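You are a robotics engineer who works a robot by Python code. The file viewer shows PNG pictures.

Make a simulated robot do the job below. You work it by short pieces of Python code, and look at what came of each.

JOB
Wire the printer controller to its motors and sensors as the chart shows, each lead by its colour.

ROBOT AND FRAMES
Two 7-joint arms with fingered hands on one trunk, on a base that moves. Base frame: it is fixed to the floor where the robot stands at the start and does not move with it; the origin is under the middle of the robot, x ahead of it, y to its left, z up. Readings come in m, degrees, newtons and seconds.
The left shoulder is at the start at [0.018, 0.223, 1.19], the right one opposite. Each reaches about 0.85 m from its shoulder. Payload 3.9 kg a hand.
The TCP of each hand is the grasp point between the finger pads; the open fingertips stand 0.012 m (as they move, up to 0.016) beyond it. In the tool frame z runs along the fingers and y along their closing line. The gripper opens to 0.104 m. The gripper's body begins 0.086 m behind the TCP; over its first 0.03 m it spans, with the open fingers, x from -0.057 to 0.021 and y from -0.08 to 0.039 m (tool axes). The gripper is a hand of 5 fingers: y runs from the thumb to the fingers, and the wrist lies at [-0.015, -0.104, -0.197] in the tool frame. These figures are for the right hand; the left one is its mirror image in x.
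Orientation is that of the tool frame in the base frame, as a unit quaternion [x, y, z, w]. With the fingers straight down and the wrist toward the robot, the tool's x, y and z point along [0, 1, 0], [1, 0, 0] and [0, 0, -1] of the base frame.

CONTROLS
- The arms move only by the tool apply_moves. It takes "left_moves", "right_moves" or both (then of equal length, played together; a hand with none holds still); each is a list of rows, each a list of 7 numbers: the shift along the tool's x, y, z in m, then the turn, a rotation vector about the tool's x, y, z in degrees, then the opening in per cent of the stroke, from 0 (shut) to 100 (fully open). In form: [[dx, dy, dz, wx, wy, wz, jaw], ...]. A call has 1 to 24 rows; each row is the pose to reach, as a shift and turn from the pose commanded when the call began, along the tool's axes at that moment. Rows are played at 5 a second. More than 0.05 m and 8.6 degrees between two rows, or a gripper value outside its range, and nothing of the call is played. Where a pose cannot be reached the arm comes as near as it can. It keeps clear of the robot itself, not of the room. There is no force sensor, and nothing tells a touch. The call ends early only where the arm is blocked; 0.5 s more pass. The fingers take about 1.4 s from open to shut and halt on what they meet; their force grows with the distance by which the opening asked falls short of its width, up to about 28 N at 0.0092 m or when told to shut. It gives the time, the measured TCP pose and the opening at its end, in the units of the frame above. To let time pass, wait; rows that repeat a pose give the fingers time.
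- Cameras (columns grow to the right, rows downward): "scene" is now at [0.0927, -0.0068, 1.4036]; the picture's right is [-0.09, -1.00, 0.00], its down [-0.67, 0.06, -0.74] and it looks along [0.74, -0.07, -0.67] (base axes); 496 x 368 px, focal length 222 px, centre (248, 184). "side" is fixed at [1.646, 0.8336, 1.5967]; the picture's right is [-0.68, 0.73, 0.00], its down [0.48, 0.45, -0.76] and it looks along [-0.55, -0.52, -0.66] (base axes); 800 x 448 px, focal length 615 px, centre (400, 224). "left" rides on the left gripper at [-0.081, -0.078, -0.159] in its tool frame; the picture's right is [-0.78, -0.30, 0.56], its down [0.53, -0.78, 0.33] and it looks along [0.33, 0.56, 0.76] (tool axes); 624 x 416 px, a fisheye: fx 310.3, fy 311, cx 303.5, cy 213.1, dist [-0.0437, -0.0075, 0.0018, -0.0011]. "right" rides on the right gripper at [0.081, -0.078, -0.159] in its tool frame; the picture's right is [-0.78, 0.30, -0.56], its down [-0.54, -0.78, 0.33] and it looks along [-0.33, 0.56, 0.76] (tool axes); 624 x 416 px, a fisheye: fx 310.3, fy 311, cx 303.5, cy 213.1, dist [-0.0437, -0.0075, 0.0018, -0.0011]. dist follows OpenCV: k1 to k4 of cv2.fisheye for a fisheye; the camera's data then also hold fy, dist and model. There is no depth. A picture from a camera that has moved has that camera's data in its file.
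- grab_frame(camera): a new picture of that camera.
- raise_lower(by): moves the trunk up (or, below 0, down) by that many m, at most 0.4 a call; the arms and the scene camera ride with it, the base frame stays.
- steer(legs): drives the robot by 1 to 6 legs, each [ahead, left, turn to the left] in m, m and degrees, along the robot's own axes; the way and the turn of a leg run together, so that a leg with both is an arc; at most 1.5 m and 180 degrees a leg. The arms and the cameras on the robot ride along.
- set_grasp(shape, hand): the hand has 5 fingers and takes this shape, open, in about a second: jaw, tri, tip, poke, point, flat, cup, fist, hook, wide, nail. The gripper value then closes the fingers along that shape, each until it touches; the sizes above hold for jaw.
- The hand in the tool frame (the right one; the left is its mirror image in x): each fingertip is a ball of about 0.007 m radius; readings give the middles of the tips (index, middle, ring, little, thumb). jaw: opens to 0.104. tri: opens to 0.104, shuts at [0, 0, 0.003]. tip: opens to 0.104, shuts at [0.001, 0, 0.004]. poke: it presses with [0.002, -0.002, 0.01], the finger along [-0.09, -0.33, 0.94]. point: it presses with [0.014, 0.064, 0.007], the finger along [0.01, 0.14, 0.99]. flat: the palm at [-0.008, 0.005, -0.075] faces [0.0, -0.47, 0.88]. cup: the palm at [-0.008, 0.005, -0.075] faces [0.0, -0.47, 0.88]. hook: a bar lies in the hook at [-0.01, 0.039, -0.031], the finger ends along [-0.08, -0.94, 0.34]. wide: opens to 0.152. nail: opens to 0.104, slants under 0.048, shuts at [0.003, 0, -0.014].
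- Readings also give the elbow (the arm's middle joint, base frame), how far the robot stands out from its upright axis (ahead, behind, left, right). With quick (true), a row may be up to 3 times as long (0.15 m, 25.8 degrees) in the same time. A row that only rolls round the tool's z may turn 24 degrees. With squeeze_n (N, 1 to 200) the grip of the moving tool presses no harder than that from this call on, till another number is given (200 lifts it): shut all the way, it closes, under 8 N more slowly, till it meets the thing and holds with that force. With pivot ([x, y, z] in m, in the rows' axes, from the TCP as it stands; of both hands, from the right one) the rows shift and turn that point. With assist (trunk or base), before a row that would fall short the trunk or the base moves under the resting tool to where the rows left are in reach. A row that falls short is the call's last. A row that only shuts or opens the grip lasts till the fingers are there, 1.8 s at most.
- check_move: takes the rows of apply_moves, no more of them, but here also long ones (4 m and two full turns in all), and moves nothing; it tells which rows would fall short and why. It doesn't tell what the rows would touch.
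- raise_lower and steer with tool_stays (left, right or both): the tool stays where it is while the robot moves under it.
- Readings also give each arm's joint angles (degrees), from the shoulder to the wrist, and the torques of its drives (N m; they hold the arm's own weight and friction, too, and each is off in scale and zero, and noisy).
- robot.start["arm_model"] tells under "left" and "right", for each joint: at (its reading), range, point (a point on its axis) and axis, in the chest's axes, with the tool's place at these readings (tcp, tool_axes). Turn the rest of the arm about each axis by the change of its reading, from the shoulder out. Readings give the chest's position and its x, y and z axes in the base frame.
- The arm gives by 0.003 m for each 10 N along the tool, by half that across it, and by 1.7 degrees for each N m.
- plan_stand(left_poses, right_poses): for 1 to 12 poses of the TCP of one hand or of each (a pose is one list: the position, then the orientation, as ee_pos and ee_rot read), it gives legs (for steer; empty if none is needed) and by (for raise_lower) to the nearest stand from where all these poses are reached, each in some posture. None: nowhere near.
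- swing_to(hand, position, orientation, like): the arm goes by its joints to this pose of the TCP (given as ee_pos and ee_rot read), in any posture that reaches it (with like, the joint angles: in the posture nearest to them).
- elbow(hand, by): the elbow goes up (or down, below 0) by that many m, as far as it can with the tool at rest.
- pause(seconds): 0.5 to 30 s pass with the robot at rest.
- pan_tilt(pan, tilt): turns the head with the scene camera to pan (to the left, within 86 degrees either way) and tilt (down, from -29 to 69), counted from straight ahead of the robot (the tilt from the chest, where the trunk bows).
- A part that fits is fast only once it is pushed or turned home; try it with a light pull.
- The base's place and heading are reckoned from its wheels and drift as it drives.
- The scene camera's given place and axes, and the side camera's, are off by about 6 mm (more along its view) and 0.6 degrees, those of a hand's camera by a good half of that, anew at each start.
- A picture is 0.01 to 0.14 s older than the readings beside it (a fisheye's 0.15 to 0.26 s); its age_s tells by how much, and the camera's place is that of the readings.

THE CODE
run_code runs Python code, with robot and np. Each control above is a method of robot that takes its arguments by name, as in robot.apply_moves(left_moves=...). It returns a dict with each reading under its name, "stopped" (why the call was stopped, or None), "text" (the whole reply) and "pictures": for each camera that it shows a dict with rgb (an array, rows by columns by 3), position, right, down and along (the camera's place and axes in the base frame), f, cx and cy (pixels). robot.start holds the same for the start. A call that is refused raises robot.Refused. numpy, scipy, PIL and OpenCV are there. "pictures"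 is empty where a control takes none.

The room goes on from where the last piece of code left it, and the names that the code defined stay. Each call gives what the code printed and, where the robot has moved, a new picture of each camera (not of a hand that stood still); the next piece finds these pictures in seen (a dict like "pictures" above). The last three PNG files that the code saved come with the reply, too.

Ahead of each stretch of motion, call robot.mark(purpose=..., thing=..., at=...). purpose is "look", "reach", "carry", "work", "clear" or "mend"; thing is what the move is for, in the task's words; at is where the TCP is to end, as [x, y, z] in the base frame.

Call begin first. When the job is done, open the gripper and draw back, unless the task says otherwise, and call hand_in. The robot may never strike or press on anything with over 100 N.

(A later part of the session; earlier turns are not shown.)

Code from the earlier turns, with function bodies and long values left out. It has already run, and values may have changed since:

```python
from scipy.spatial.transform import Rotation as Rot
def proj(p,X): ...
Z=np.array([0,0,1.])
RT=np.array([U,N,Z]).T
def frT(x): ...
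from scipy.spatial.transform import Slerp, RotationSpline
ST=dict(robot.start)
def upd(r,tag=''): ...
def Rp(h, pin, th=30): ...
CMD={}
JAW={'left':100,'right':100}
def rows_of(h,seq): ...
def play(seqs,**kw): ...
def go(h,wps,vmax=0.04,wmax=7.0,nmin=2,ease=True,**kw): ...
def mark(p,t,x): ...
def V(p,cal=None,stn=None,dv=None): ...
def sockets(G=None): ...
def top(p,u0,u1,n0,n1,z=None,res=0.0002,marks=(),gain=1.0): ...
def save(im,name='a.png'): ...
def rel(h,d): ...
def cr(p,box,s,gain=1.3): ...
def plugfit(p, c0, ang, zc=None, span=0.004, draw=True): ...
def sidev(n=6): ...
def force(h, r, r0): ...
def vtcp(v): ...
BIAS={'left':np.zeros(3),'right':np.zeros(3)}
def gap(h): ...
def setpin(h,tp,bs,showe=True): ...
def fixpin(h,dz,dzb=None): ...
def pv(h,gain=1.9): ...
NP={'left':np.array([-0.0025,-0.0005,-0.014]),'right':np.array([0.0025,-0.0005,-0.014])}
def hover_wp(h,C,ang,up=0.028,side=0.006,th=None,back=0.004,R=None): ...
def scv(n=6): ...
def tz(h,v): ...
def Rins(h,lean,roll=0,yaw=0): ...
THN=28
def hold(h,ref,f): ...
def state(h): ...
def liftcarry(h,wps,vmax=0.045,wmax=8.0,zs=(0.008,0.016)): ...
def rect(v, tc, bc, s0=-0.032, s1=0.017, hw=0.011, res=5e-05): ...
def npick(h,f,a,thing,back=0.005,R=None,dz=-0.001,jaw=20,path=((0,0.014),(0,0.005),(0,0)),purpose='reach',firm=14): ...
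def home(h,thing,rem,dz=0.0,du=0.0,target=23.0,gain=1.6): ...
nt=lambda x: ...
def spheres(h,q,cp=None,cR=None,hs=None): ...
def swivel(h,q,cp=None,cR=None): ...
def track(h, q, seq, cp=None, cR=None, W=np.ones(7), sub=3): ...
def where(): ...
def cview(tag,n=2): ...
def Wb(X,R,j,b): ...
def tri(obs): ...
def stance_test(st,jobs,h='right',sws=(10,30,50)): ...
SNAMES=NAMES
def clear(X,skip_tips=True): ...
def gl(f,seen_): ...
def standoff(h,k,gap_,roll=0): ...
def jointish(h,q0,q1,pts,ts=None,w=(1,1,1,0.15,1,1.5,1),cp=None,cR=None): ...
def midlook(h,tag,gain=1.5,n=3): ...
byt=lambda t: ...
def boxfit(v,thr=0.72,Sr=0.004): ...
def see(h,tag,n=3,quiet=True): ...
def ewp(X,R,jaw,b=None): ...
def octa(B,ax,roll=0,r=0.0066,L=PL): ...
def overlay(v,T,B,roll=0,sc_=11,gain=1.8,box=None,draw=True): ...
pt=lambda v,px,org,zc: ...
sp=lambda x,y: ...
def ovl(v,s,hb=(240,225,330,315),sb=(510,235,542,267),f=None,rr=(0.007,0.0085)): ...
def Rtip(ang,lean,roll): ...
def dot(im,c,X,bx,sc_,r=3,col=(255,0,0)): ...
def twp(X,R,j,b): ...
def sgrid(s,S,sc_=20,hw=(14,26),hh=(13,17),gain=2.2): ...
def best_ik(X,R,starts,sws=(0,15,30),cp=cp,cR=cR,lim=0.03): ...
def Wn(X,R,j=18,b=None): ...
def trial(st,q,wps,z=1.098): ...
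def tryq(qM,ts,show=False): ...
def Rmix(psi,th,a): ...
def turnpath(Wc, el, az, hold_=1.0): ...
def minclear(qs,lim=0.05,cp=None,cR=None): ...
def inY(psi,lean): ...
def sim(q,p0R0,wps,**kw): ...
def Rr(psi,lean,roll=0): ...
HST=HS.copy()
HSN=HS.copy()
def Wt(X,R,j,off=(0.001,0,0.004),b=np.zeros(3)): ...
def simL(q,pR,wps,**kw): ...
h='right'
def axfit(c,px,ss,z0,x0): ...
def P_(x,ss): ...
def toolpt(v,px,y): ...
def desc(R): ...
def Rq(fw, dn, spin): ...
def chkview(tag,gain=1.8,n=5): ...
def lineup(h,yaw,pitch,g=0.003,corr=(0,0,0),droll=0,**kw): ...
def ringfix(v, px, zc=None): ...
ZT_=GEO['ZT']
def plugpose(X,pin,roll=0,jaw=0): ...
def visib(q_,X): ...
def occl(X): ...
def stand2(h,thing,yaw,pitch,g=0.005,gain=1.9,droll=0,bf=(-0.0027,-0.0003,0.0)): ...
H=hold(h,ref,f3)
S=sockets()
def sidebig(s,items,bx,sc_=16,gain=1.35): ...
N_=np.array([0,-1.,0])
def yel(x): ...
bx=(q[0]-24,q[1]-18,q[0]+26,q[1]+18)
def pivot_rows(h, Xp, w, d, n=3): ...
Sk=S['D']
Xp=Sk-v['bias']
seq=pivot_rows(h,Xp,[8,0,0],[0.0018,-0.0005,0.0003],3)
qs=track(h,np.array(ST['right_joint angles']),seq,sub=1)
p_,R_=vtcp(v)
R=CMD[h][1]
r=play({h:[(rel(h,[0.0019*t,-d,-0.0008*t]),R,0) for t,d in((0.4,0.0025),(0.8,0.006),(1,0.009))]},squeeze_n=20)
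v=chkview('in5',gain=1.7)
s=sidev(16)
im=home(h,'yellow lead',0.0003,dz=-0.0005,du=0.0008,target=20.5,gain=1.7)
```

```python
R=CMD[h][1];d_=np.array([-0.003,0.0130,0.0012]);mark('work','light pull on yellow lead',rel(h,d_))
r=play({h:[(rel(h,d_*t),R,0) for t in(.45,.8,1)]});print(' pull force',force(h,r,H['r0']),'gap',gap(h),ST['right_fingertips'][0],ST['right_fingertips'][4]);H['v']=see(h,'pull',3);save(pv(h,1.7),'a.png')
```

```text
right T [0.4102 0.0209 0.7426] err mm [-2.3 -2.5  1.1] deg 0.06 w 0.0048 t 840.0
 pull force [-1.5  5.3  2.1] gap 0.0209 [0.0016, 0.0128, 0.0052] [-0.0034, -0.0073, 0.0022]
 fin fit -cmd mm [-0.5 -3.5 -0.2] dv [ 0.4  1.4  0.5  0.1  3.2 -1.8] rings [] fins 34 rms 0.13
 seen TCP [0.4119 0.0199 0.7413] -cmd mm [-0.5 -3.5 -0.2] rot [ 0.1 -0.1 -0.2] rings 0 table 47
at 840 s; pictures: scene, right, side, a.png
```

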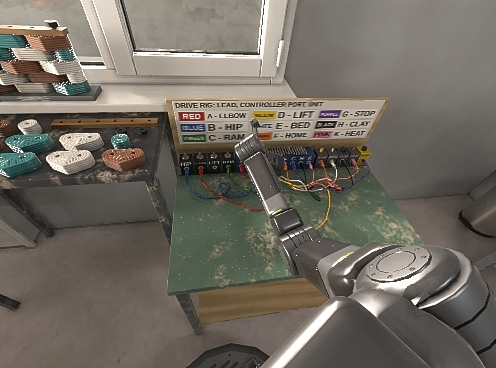

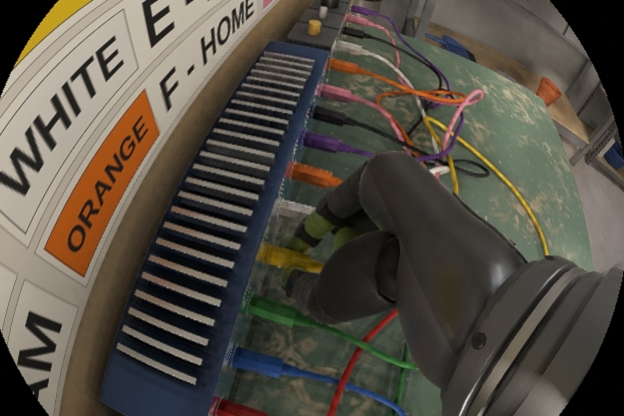

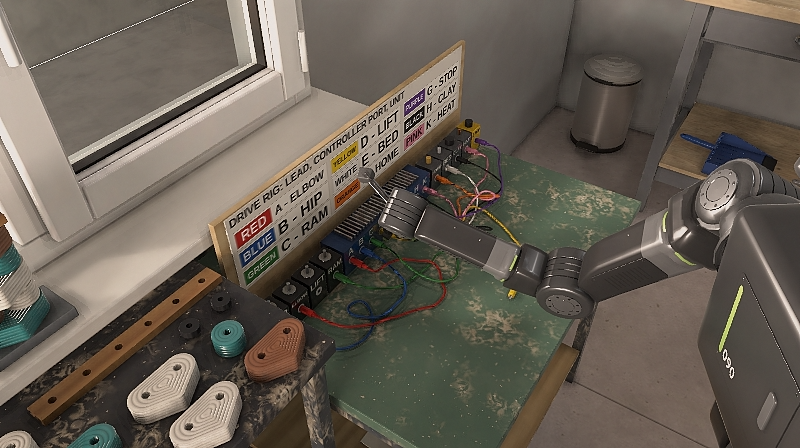

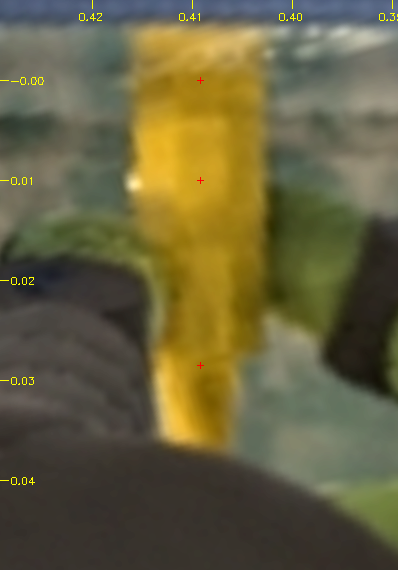

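```python
s=sidev(10);sc=scv(8)
save(np.hstack([top(s,0.10,0.50,0.0,0.42,z=ZT_+0.006,res=0.0007,gain=1.4),top(sc,0.10,0.50,0.0,0.42,z=ZT_+0.006,res=0.0007,gain=1.3)]),'a.png')
save(top(H['v'],0.10,0.50,0.0,0.42,z=ZT_+0.006,res=0.0007,gain=1.4),'b.png')
```

```text
at 840 s; pictures: a.png, b.png
```

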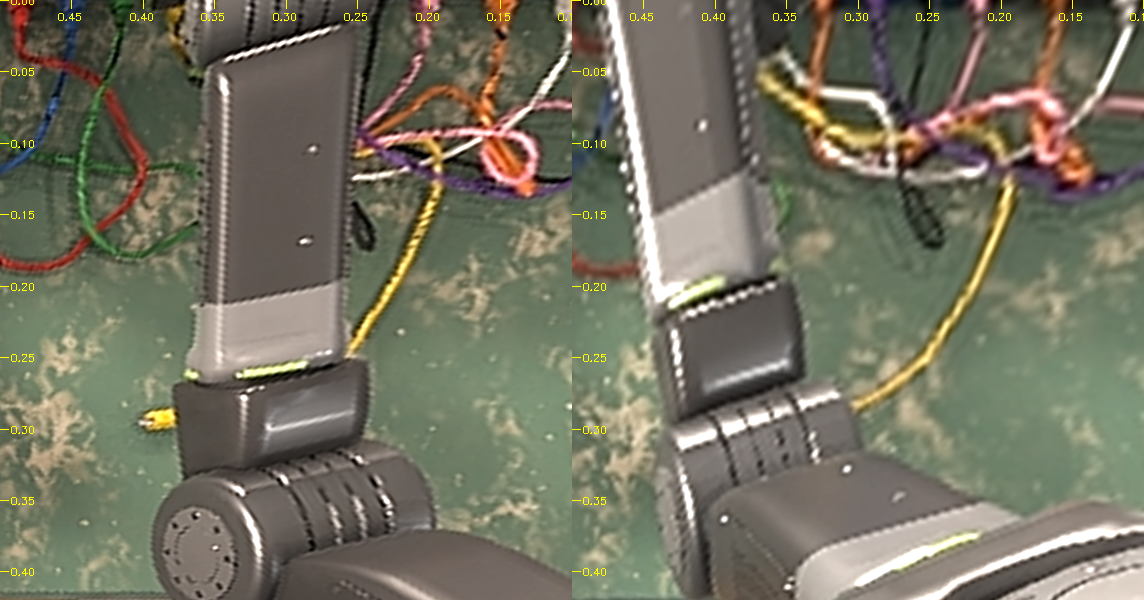

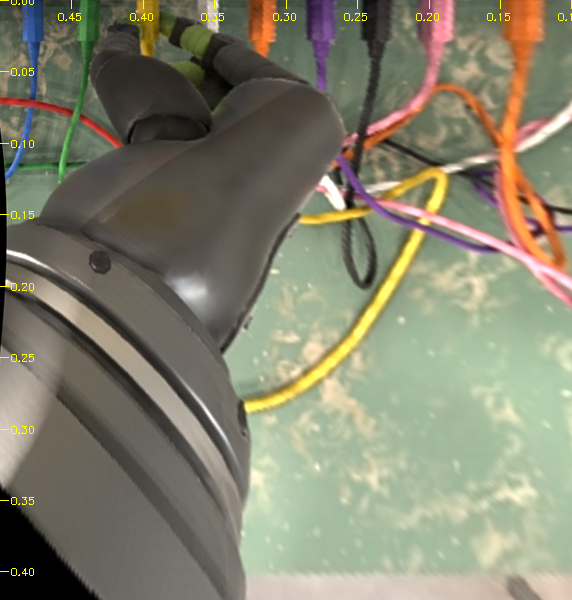

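```python
Y1=np.array([0.381,0.292,ZT_+0.0061]);ang=7;q0=np.array(ST['right_joint angles'])
R=CMD[h][1];pr=rel(h,[-0.003,-0.003,-0.0003])
w0=(pr+RT@np.array([0,0.010,0.028]),R,15)
w1=(frT(np.array([0.41,0.085,0.80])),Rp(h,-72,28),22);w2=(frT(np.array([0.39,0.20,0.785])),Rp(h,-8,28),26)
hv=hover_wp(h,Y1,ang,up=0.036,side=0.004);hv=(hv[0],hv[1],26)
s_,qs=sim(q0,(pr,R),[w0,w1,w2,hv],vmax=0.045,wmax=8);print(min(x[0] for x in qs))
HS=HSN
HC=HSN.copy()
for rl in(-5,-8,-11,-14,-18):
    Rl=Rins(h,28,rl);w=Wn(S['LIFT']+[0,0.019,0.0],Rl,0,np.zeros(3));q_=track(h,np.array([52.4, 9.5, -13.9, 58.2, -4.2, -93.1, 141.4]),[w],sub=4)[-1];X=spheres(h,q_);out=[]
    for k in('RAM','ELBOW'):
        pts=np.array([S[k]+[0,t,0] for t in np.linspace(0,0.06,31)]);rad=np.where(pts[:,1]<0.029,0.0061,np.where(pts[:,1]<0.04,0.004,0.002))
        D_=np.linalg.norm(X[:,None,:3]-pts[None],axis=2)-X[:,3:4]-rad[None];i=np.unravel_index(D_.argmin(),D_.shape);out.append((k,float(round(D_.min(),4)),SNAMES[i[0]],int(i[0])))
    print(rl,out,minclear([q_],0.03),q_.round())
HS=HST
```

```text
rows 17 sw [13, 19, 28, 38, 51, 63] 65 {'boxes': (0.007, 'thumb', 0)} q4max 122.0 q6 -102.0 -52.0 end [-39.  29.  41. 122.  67. -52.  12.]
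-39.3899562090458
-5 [('RAM', 0.0035, 'idx', 13), ('ELBOW', -0.0022, 'thumb', 27)] {'boxes': (0.011, 'idx', 0), 'neigh': (0.023, 'wrist', 0)} [ 53.  11. -26.  54. -15. -98. 137.]
-8 [('RAM', 0.0024, 'idx', 13), ('ELBOW', -0.0007, 'thumb', 27)] {'boxes': (0.011, 'idx', 0)} [ 52.  12. -24.  56. -14. -98. 137.]
-11 [('RAM', 0.0016, 'idx', 13), ('ELBOW', 0.0011, 'thumb', 27)] {'boxes': (0.011, 'idx', 0)} [ 51.  13. -22.  58. -12. -97. 137.]
-14 [('RAM', 0.0009, 'idx', 13), ('ELBOW', 0.003, 'thumb', 27)] {'boxes': (0.011, 'idx', 0)} [ 50.  13. -21.  60. -10. -96. 137.]
-18 [('RAM', 0.0006, 'idx', 13), ('ELBOW', 0.0056, 'thumb', 27)] {'boxes': (0.011, 'idx', 0)} [ 49.  14. -18.  63.  -8. -95. 137.]
at 840 s; pictures: none, as the robot has not moved
```

```python
mark('clear','yellow lead',w0[0]);r=play({h:[(pr,R,14)]});print(gap(h))
mark('reach','yellow lead',hv[0]);r=go(h,[w0,w1,w2,hv],vmax=0.045,wmax=8);print(ST['right_joint angles'])
```

```text
right T [0.4083 0.0191 0.7423] err mm [-1.1 -1.3  1.1] deg 0.2 w 0.0095 t 840.6
0.0271
 right T [0.3773 0.2943 0.7284] err mm [-2.9  0.1  0.7] deg 0.49 w 0.026 t 844.7
[-38.8, 29.0, 41.6, 121.4, 68.1, -52.7, 10.6]
at 845 s; pictures: scene, right, side
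```

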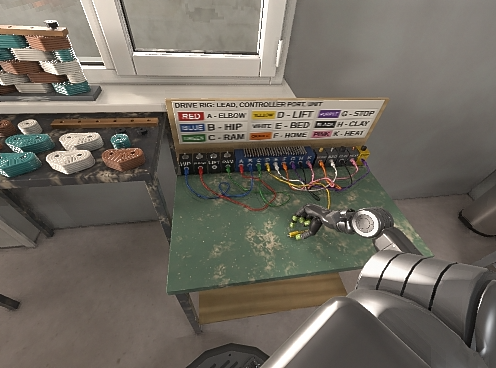

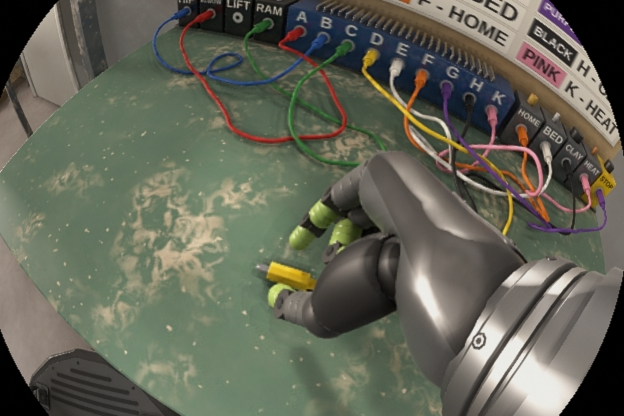

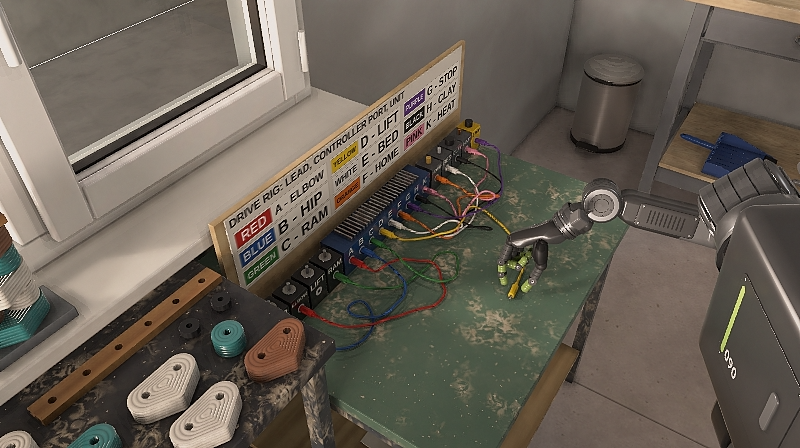

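```python
r=upd(robot.set_grasp(shape='nail',hand='right'),'grasp');JAW[h]=100;HS=HSN
a=see(h,'hover',6);f2=plugfit(a,Y1[:2],7);print(ST['right_fingertips'],ST['right_gripper_width'])
s=sidev(10)
save(np.hstack([f2[2],cr(a,(350,30,560,240),2.22,1.3)[:466]]),'a.png')
save(cr(s,(370,160,530,260),7,1.5),'b.png')
```

```text
seen TCP [0.3787 0.2916 0.7277] -cmd mm [-1.5 -2.6  0.1] rot [-0.3 -0.2 -0.1] rings 1 table 181
 plug [0.3807 0.2923 0.7048] pin 7.9 score 0.47
[[-0.0002, 0.0565, 0.0021], [-0.0085, -0.004, -0.047], [-0.0248, -0.0073, -0.0548], [-0.0356, -0.0075, -0.0618], [0.0014, -0.0588, 0.0028]] 0.1
at 846 s; pictures: scene, right, side, a.png, b.png
```

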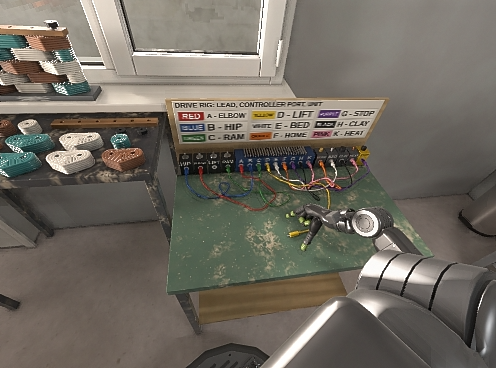

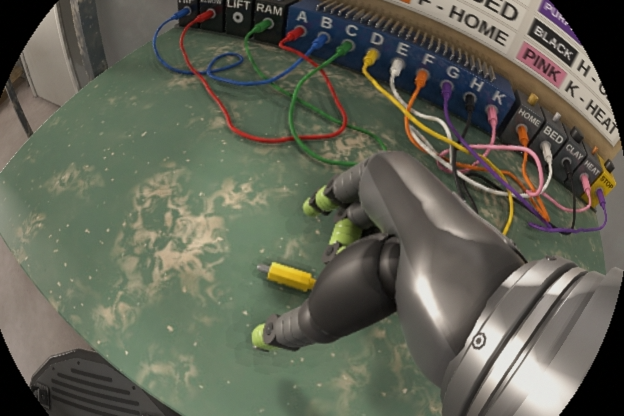

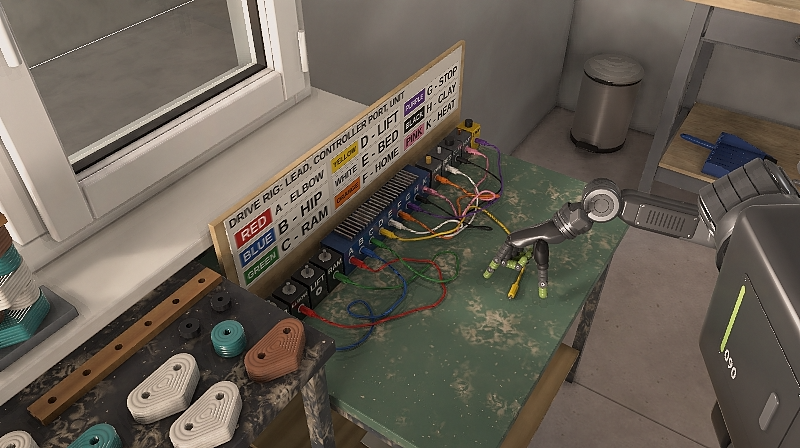

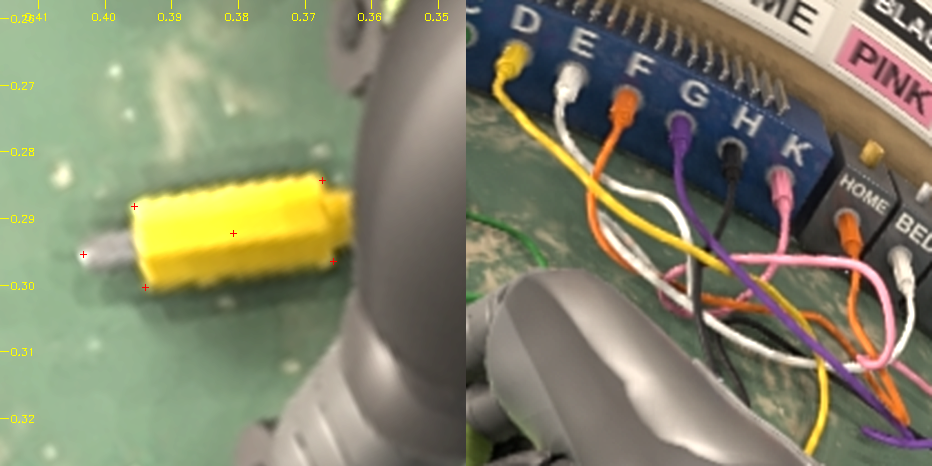

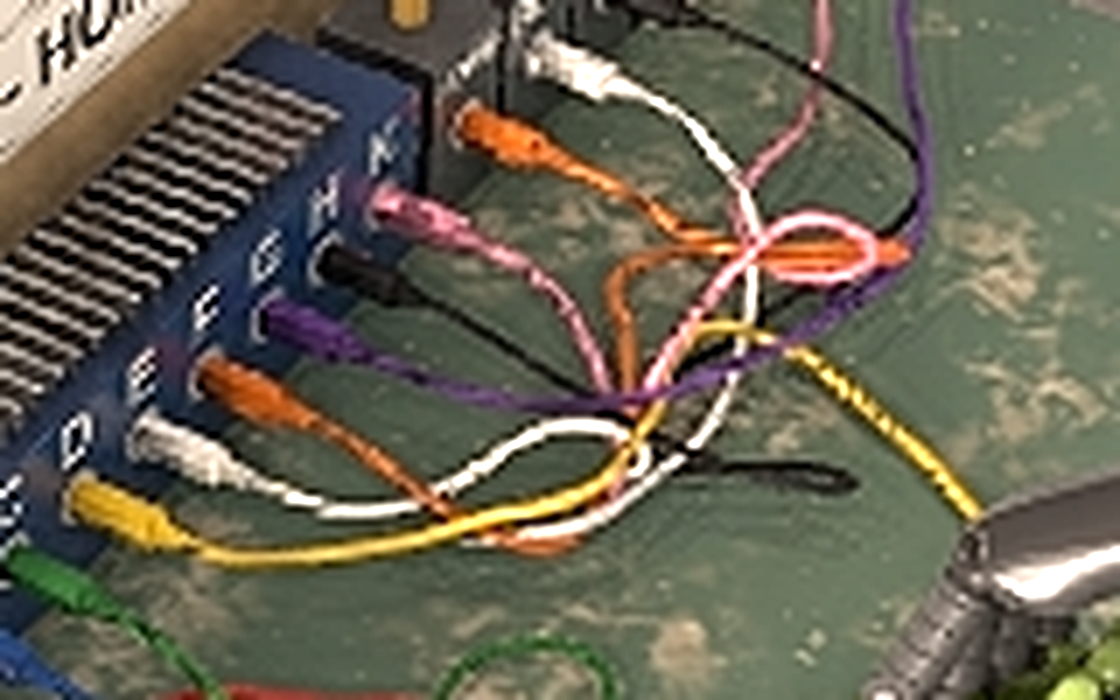

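```python
C,ang=f2[0],f2[1];dY=np.array([np.cos(np.radians(ang)),np.sin(np.radians(ang)),0]);Rk=Rp(h,ang,THN)
G=C-dY*0.005;G[2]=ZT_+0.0065+0.021;b=np.array([-0.001,-0.002,0.0]);p1=frT(G-b)-Rk@NP[h];mark('reach','yellow lead',p1-Z*0.022)
p0,R0=CMD[h];sl=Slerp([0,1],Rot.from_matrix([R0,Rk]))
seq=[(p0+(p1-p0)*t,sl(t).as_matrix(),j) for t,j in((0.05,84),(0.15,68),(0.3,54),(0.5,42),(0.7,33),(0.88,26),(1,20))]
r=play({h:seq});print(gap(h),ST['right_fingertips'][0],ST['right_fingertips'][4])
a2=see(h,'hover',4);tz(h,a2);f2b=plugfit(a2,C[:2],ang);save(f2b[2],'a.png')
```

```text
right T [0.3773 0.2938 0.7147] err mm [-3.8  0.2  1.9] deg 0.38 w 0.0255 t 847.4
0.0394 [0.0034, 0.0179, -0.0134] [0.0019, -0.0215, -0.0146]
 seen TCP [0.3794 0.2914 0.7141] -cmd mm [-1.8 -2.3  1.3] rot [-0.2  0.2  0. ] rings 0 table 241
 tips z [28.7 29. ] gap 0.0394 [0.0034, 0.0179, -0.0134] [0.0019, -0.0215, -0.0146]
 plug [0.3804 0.2918 0.7048] pin 7.8 score 0.44
at 847 s; pictures: scene, right, side, a.png
```

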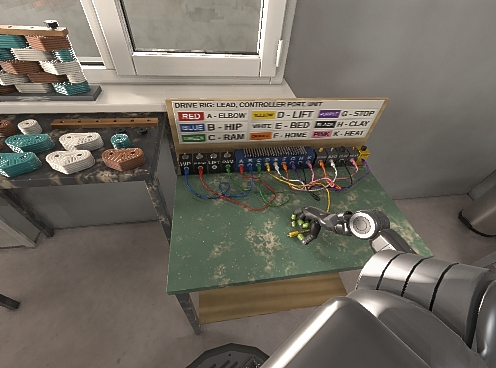

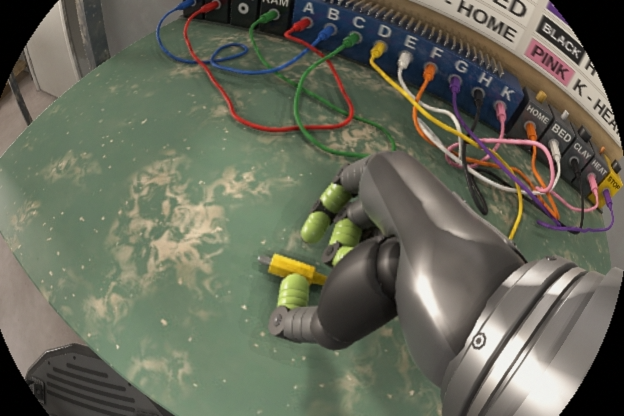

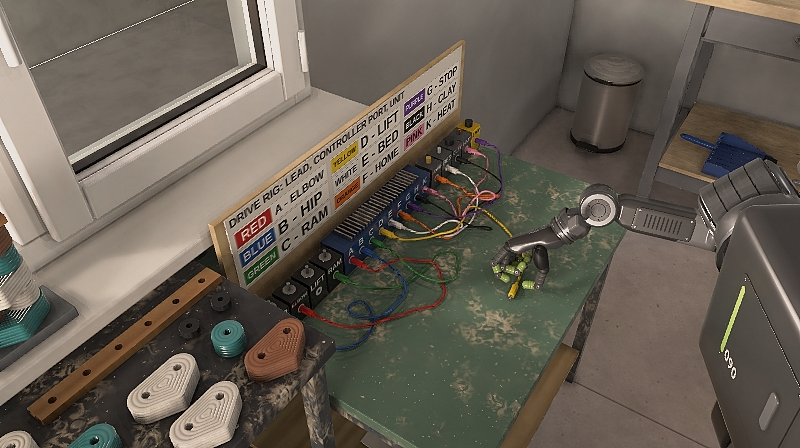

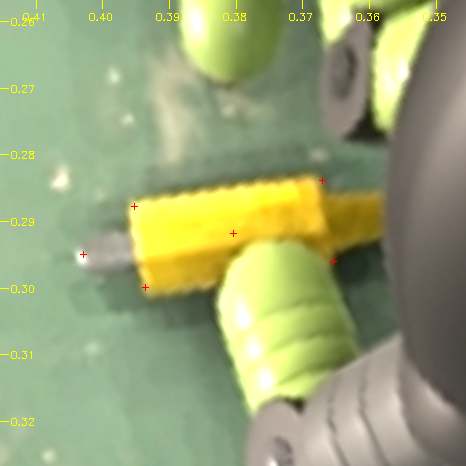

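```python
BIAS['right']=np.array([-0.0016,-0.0022,0.0])
ref=npick(h,f2b,a2,'yellow lead',dz=-0.0008,jaw=20,firm=10)
f3=plugfit(ref,f2b[0][:2],f2b[1]);H=hold(h,ref,f3);H['k']='LIFT'
s=sidev(10);q=proj(V(s),f3[0]).round().astype(int);save(np.hstack([f3[2],cr(s,(q[0]-30,q[1]-38,q[0]+30,q[1]+20),8.04,1.6)[:466]]),'a.png')
```

```text
right T [0.3783 0.2927 0.6934] err mm [-3.2 -0.9  2.4] deg 0.5 w 0.0214 t 848.4
 table force [ 1.9 -0.6 -5.7]
 right T [0.3785 0.2925 0.6936] err mm [-3.  -1.   2.6] deg 0.5 w 0.0111 t 849.3
 gap 0.0248
 right T [0.3787 0.2928 0.6929] err mm [-2.8 -0.7  1.9] deg 0.42 w 0.0075 t 850.4
 gap 0.0221 [ 0.6 -0.3 -4.2]
 seen TCP [0.3799 0.2913 0.693 ] -cmd mm [-1.6 -2.2  2. ] rot [-0.3  0.1  0.1] rings 0 table 270
 tips z [8.5 9.1] gap 0.0221 [0.0048, 0.0091, -0.0136] [0.0026, -0.0128, -0.0155]
 plug [0.381  0.2931 0.7048] pin 15.3 score 0.4
 in tool [ 0.0067 -0.0015 -0.0098] [ 0.8774 -0.1285  0.4622]
 grip 19.0 mm behind the front
at 850 s; pictures: scene, right, side, a.png
```

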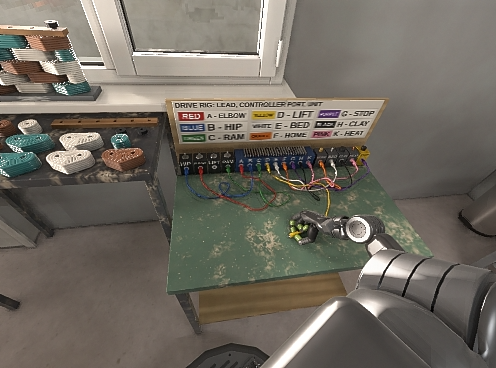

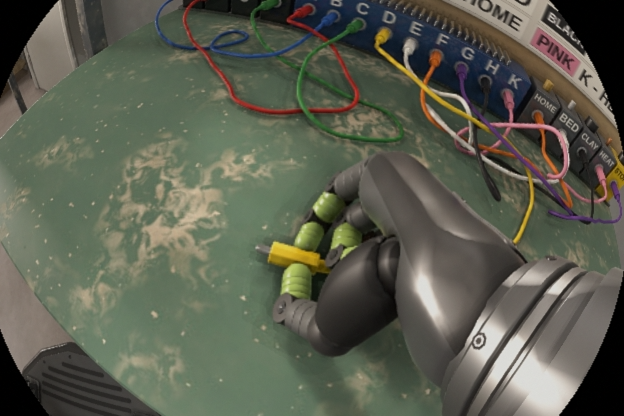

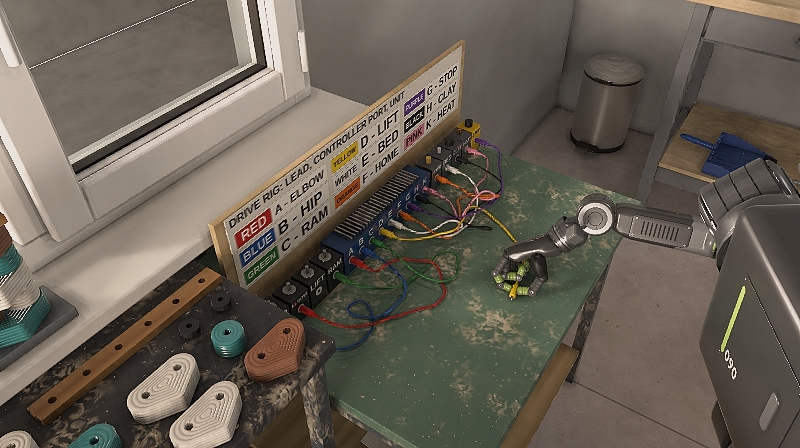

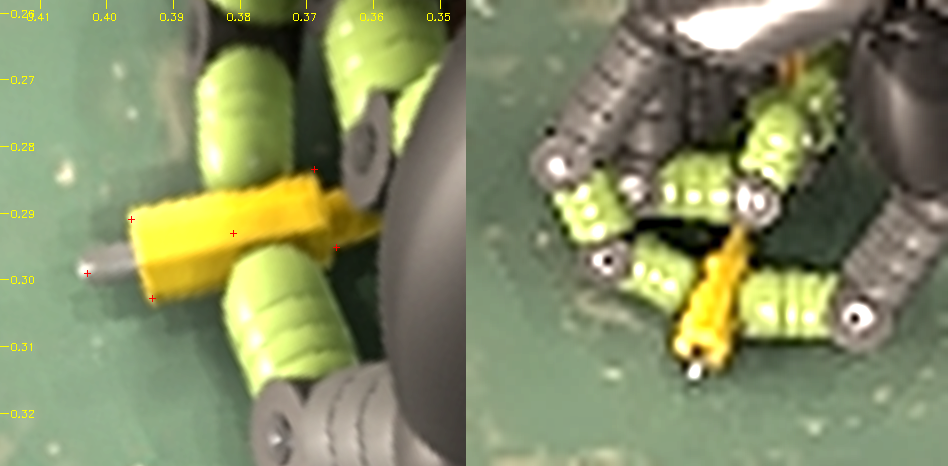

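```python
q1=np.array(ST['right_joint angles']);S=sockets()
wps=[plugpose([0.395,0.295,0.765],14,0),plugpose([0.445,0.275,0.84],4,0),plugpose([0.54,0.19,0.835],-28,-3),plugpose([0.598,0.11,0.787],-58,-9),plugpose([0.606,0.066,0.752],-70,-13)]
seq=liftcarry(h,wps,vmax=0.04,wmax=7);qs=track(h,q1,seq,sub=1);A_=np.array(qs);print(len(seq),[round(swivel(h,x)) for x in qs[::3]],minclear(qs,0.035),A_.min(0).round(),A_.max(0).round(),qs[-1].round())
for pin in(-66,-70,-75):
  for rl in(-13,-20):
    w=plugpose([0.606,0.066,0.752],pin,rl);q_=track(h,qs[-1],[w],sub=2)[-1];d_=np.array([np.cos(np.radians(pin)),np.sin(np.radians(pin)),0]);Xc=np.array([0.606,0.066,0.752])
    print(pin,rl,visib(q_,Xc+d_*0.023),visib(q_,Xc+d_*0.014))
r=robot.check_move(right_moves=rows_of(h,seq));print(r['text'].split('\n')[0])
```

```text
19 [64, 62, 51, 40, 29, 21, 15] {'table': (0.032, 'fing', 0)} [ -38.   11.  -13.   83.  -18. -107.    7.] [ 38.  37.  43. 141.  67. -50. 118.] [  38.   11.  -11.   83.  -18. -101.  118.]
-66 -13 (np.float64(0.013), 'thumb') (np.float64(0.005), 'thumb')
-66 -20 (np.float64(0.012), 'thumb') (np.float64(0.004), 'thumb')
-70 -13 (np.float64(0.011), 'thumb') (np.float64(0.003), 'thumb')
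-70 -20 (np.float64(0.009), 'thumb') (np.float64(0.001), 'thumb')
-75 -13 (np.float64(0.008), 'thumb') (np.float64(0.001), 'thumb')
-75 -20 (np.float64(0.006), 'thumb') (np.float64(-0.002), 'thumb')
every row is in reach
at 850 s; pictures: scene, side
```

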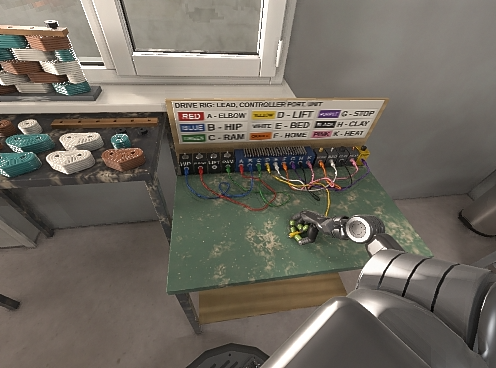

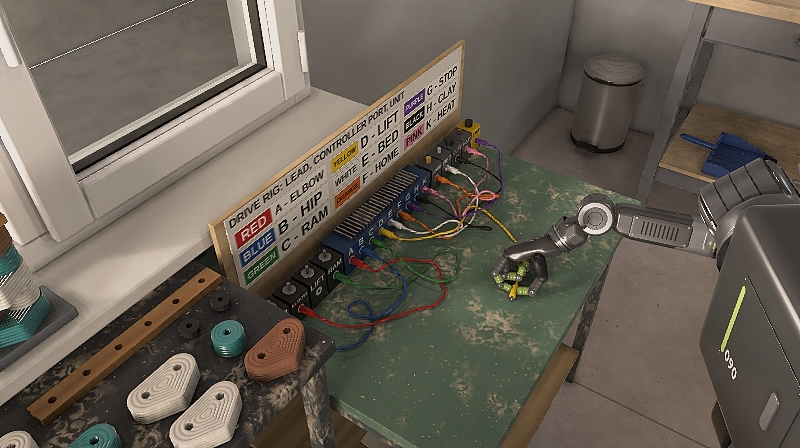

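```python
mark('carry','yellow lead',seq[-1][0]);r=play({h:seq});print(ST['right_joint angles'])
midlook(h,'mid',gain=1.5,n=6)
save(np.hstack([np.clip(rect(x,H['tipc'],H['basec'],s0=-0.04,s1=0.016,hw=0.018,res=0.00007)*g_,0,255).astype(np.uint8) for x,g_ in((H['ref'],1.05),(H['v'],1.6))]),'b.png')
```

```text
right T [0.6078 0.0691 0.7408] err mm [-1.4  0.4  0.9] deg 0.42 w 0.0064 t 855.4
[37.5, 9.7, -8.8, 83.2, -19.4, -101.0, 115.6]
  dv [ 0.2  0.6  0.9 -3.3  0.2 -0.6] tab [23, 22, 21] {'LIFT': (0.97, [0.1, 0.1])}
 seen TCP [0.608  0.0684 0.7403] -cmd mm [-1.2 -0.3  0.5] rot [0.1 0.2 0.3] rings 1 table 66
 gap 0.0217 rigid T [0.6152 0.0452 0.7521] 20.3 -0.2 cam [0.647 0.077 0.929]
 fingertip shift (tool) mm [-0.9 -0.4  1. ]
at 855 s; pictures: scene, right, side, a.png, b.png
```

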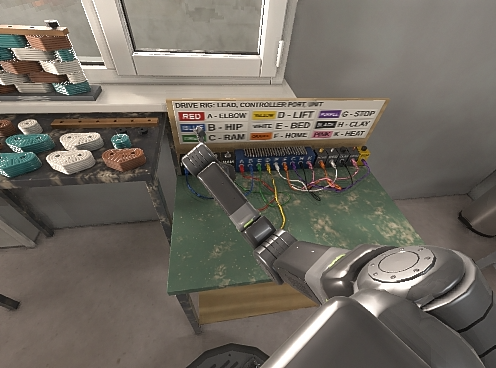

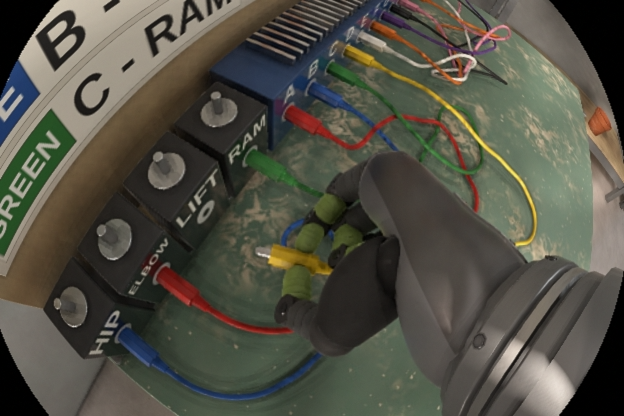

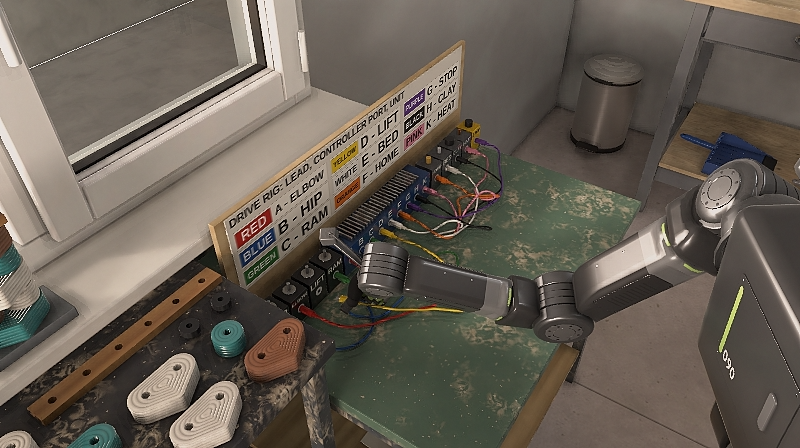

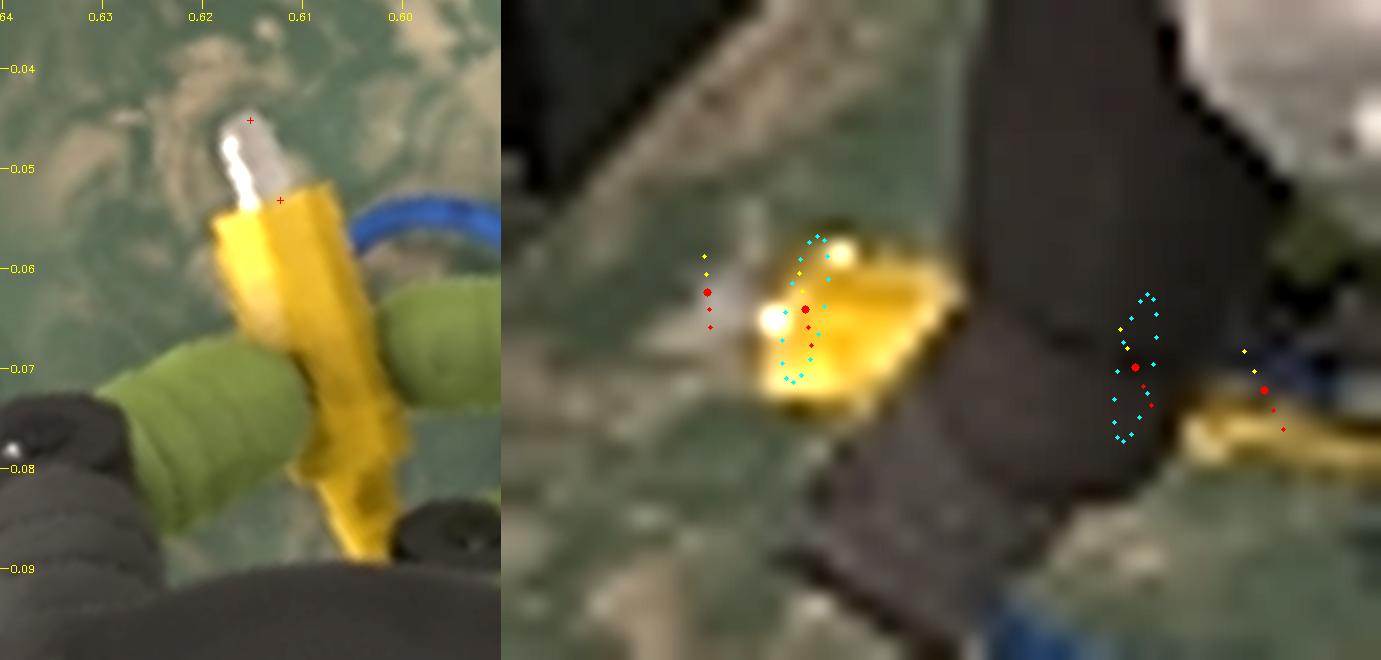

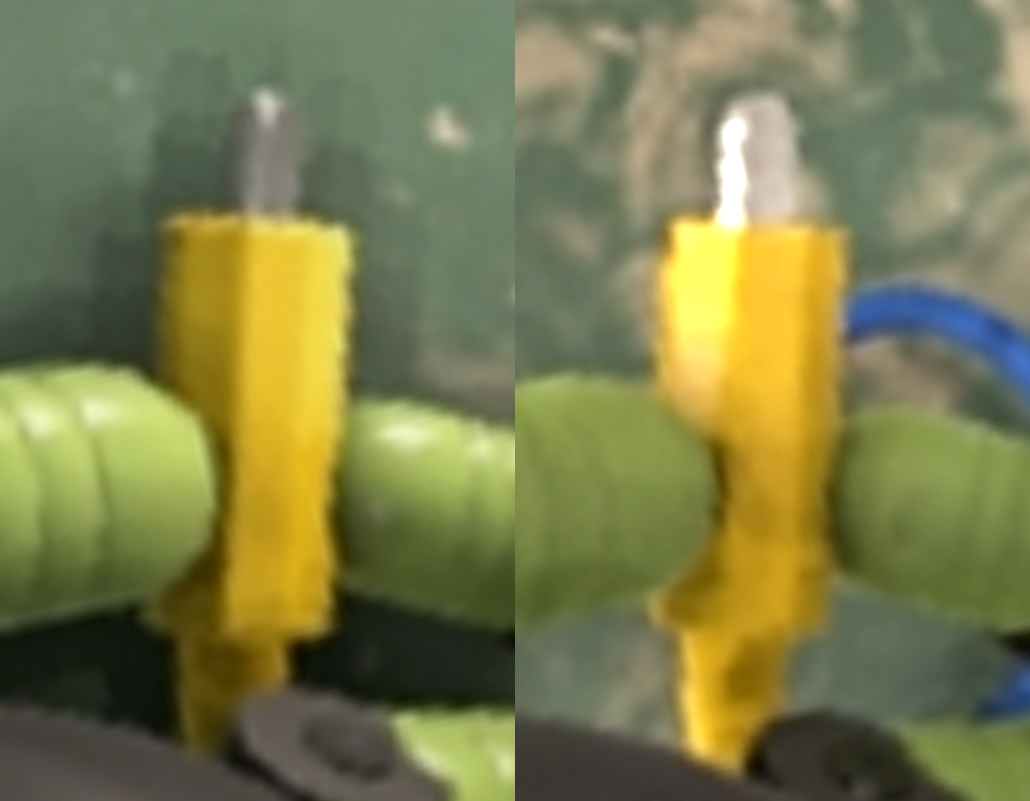

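```python
setpin(h,(242,111),(269,200),showe=False);s=sidev(24);ims=[]
for dt,db in((0,0),(-1.5,-2.0),(-3,-3),(-1,-2.2)):
    fixpin(h,dt,db);T,B,y_,p_=state(h);ax=(T-B)/np.linalg.norm(T-B);q=proj(V(s),B).round().astype(int) if dt==0 else q
    print(dt,db,round(y_,1),round(p_,1));ims.append(sidebig(s,[(B,ax)]+[(S[k]+[0,0.0,0],N_) for k in('ELBOW',)],(q[0]-10,q[1]-10,q[0]+32,q[1]+14),16,1.5))
save(np.vstack([np.hstack(ims[:2]),np.hstack(ims[2:])]),'a.png')
save(sidebig(s,[(S[k],N_) for k in('ELBOW','RAM')],(q[0]-50,q[1]-36,q[0]+34,q[1]+30),12,1.7),'b.png')
```

```text
tip-socket [ 4.3 44.3 13.3]
0 0 16.9 0.0
 tip-socket [ 4.  44.  11.8]
-1.5 -2.0 17.5 3.1
 tip-socket [ 3.8 43.7 10.3]
-3 -3 16.9 -0.0
 tip-socket [ 4.1 44.1 12.3]
-1 -2.2 18.5 7.4
at 855 s; pictures: a.png, b.png
```

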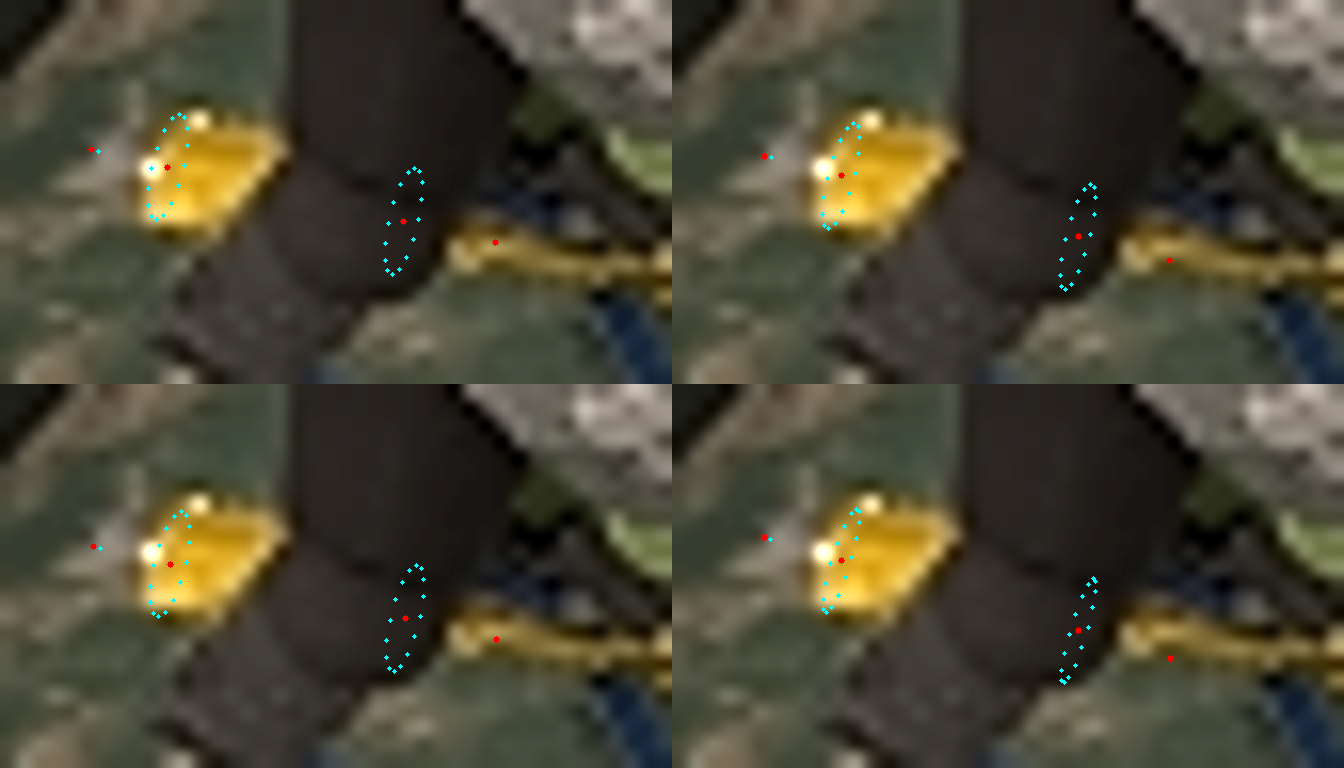

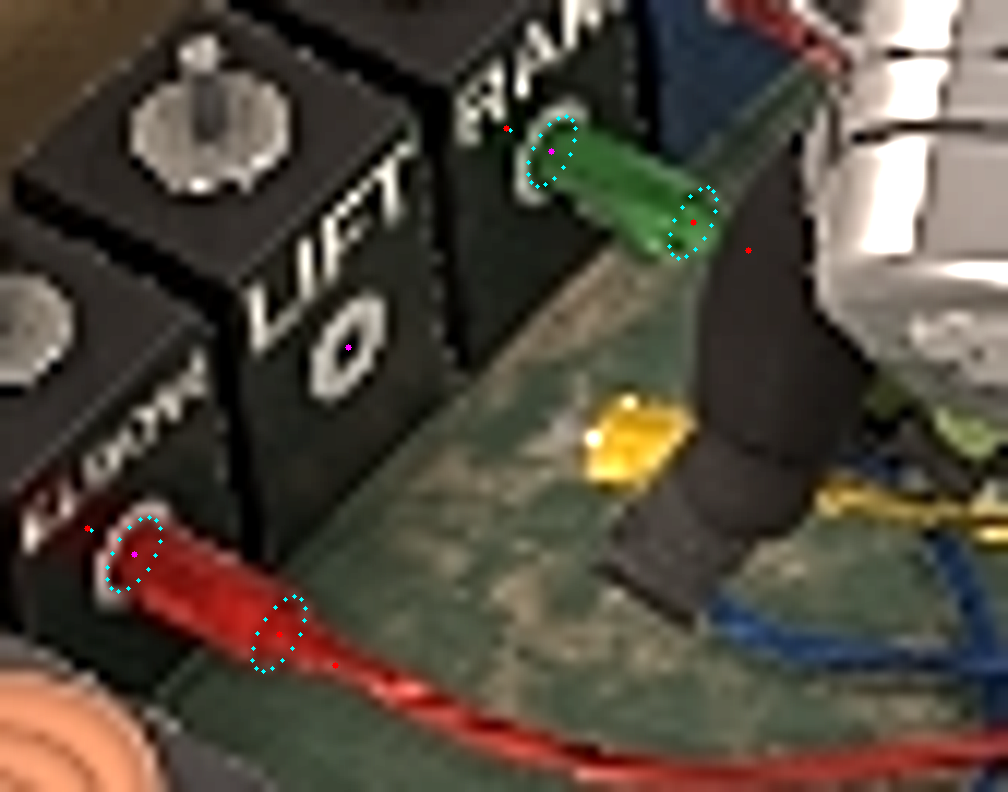

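```python
fixpin(h,-1.5,-1.5)
v=stand2(h,'yellow lead',16.9,0.0,g=0.005,gain=1.7,bf=(-0.002,0.001,0.0002))
T,B,y_,p_=state(h);ax=(T-B)/np.linalg.norm(T-B);s=sidev(24);q=proj(V(s),B).round().astype(int);bx=(q[0]-24,q[1]-18,q[0]+26,q[1]+18)
save(np.hstack([sidebig(s,[(B,ax)],bx,14,1.5),sidebig(s,[],bx,14,1.5)]),'c.png')
```

```text
tip-socket [ 4.  44.  11.8]
{'boxes': (0.025, 'thumb', 4)} [ 49.   5.  -7.  61. -26. -99. 132.]
 right T [0.6103 0.0293 0.7293] err mm [-2.7 -0.9  1.1] deg 0.25 w 0.0064 t 857.0
 seen TCP [0.6112 0.0303 0.7287] -cmd mm [-1.8  0.1  0.5] rot [ 0.2 -0.1  0.1] rings 0 table 75
 model tip [-0.3  4.7  0.1] -0.2 -0.1 0.0217
at 857 s; pictures: scene, right, side, a.png, b.png, c.png
```

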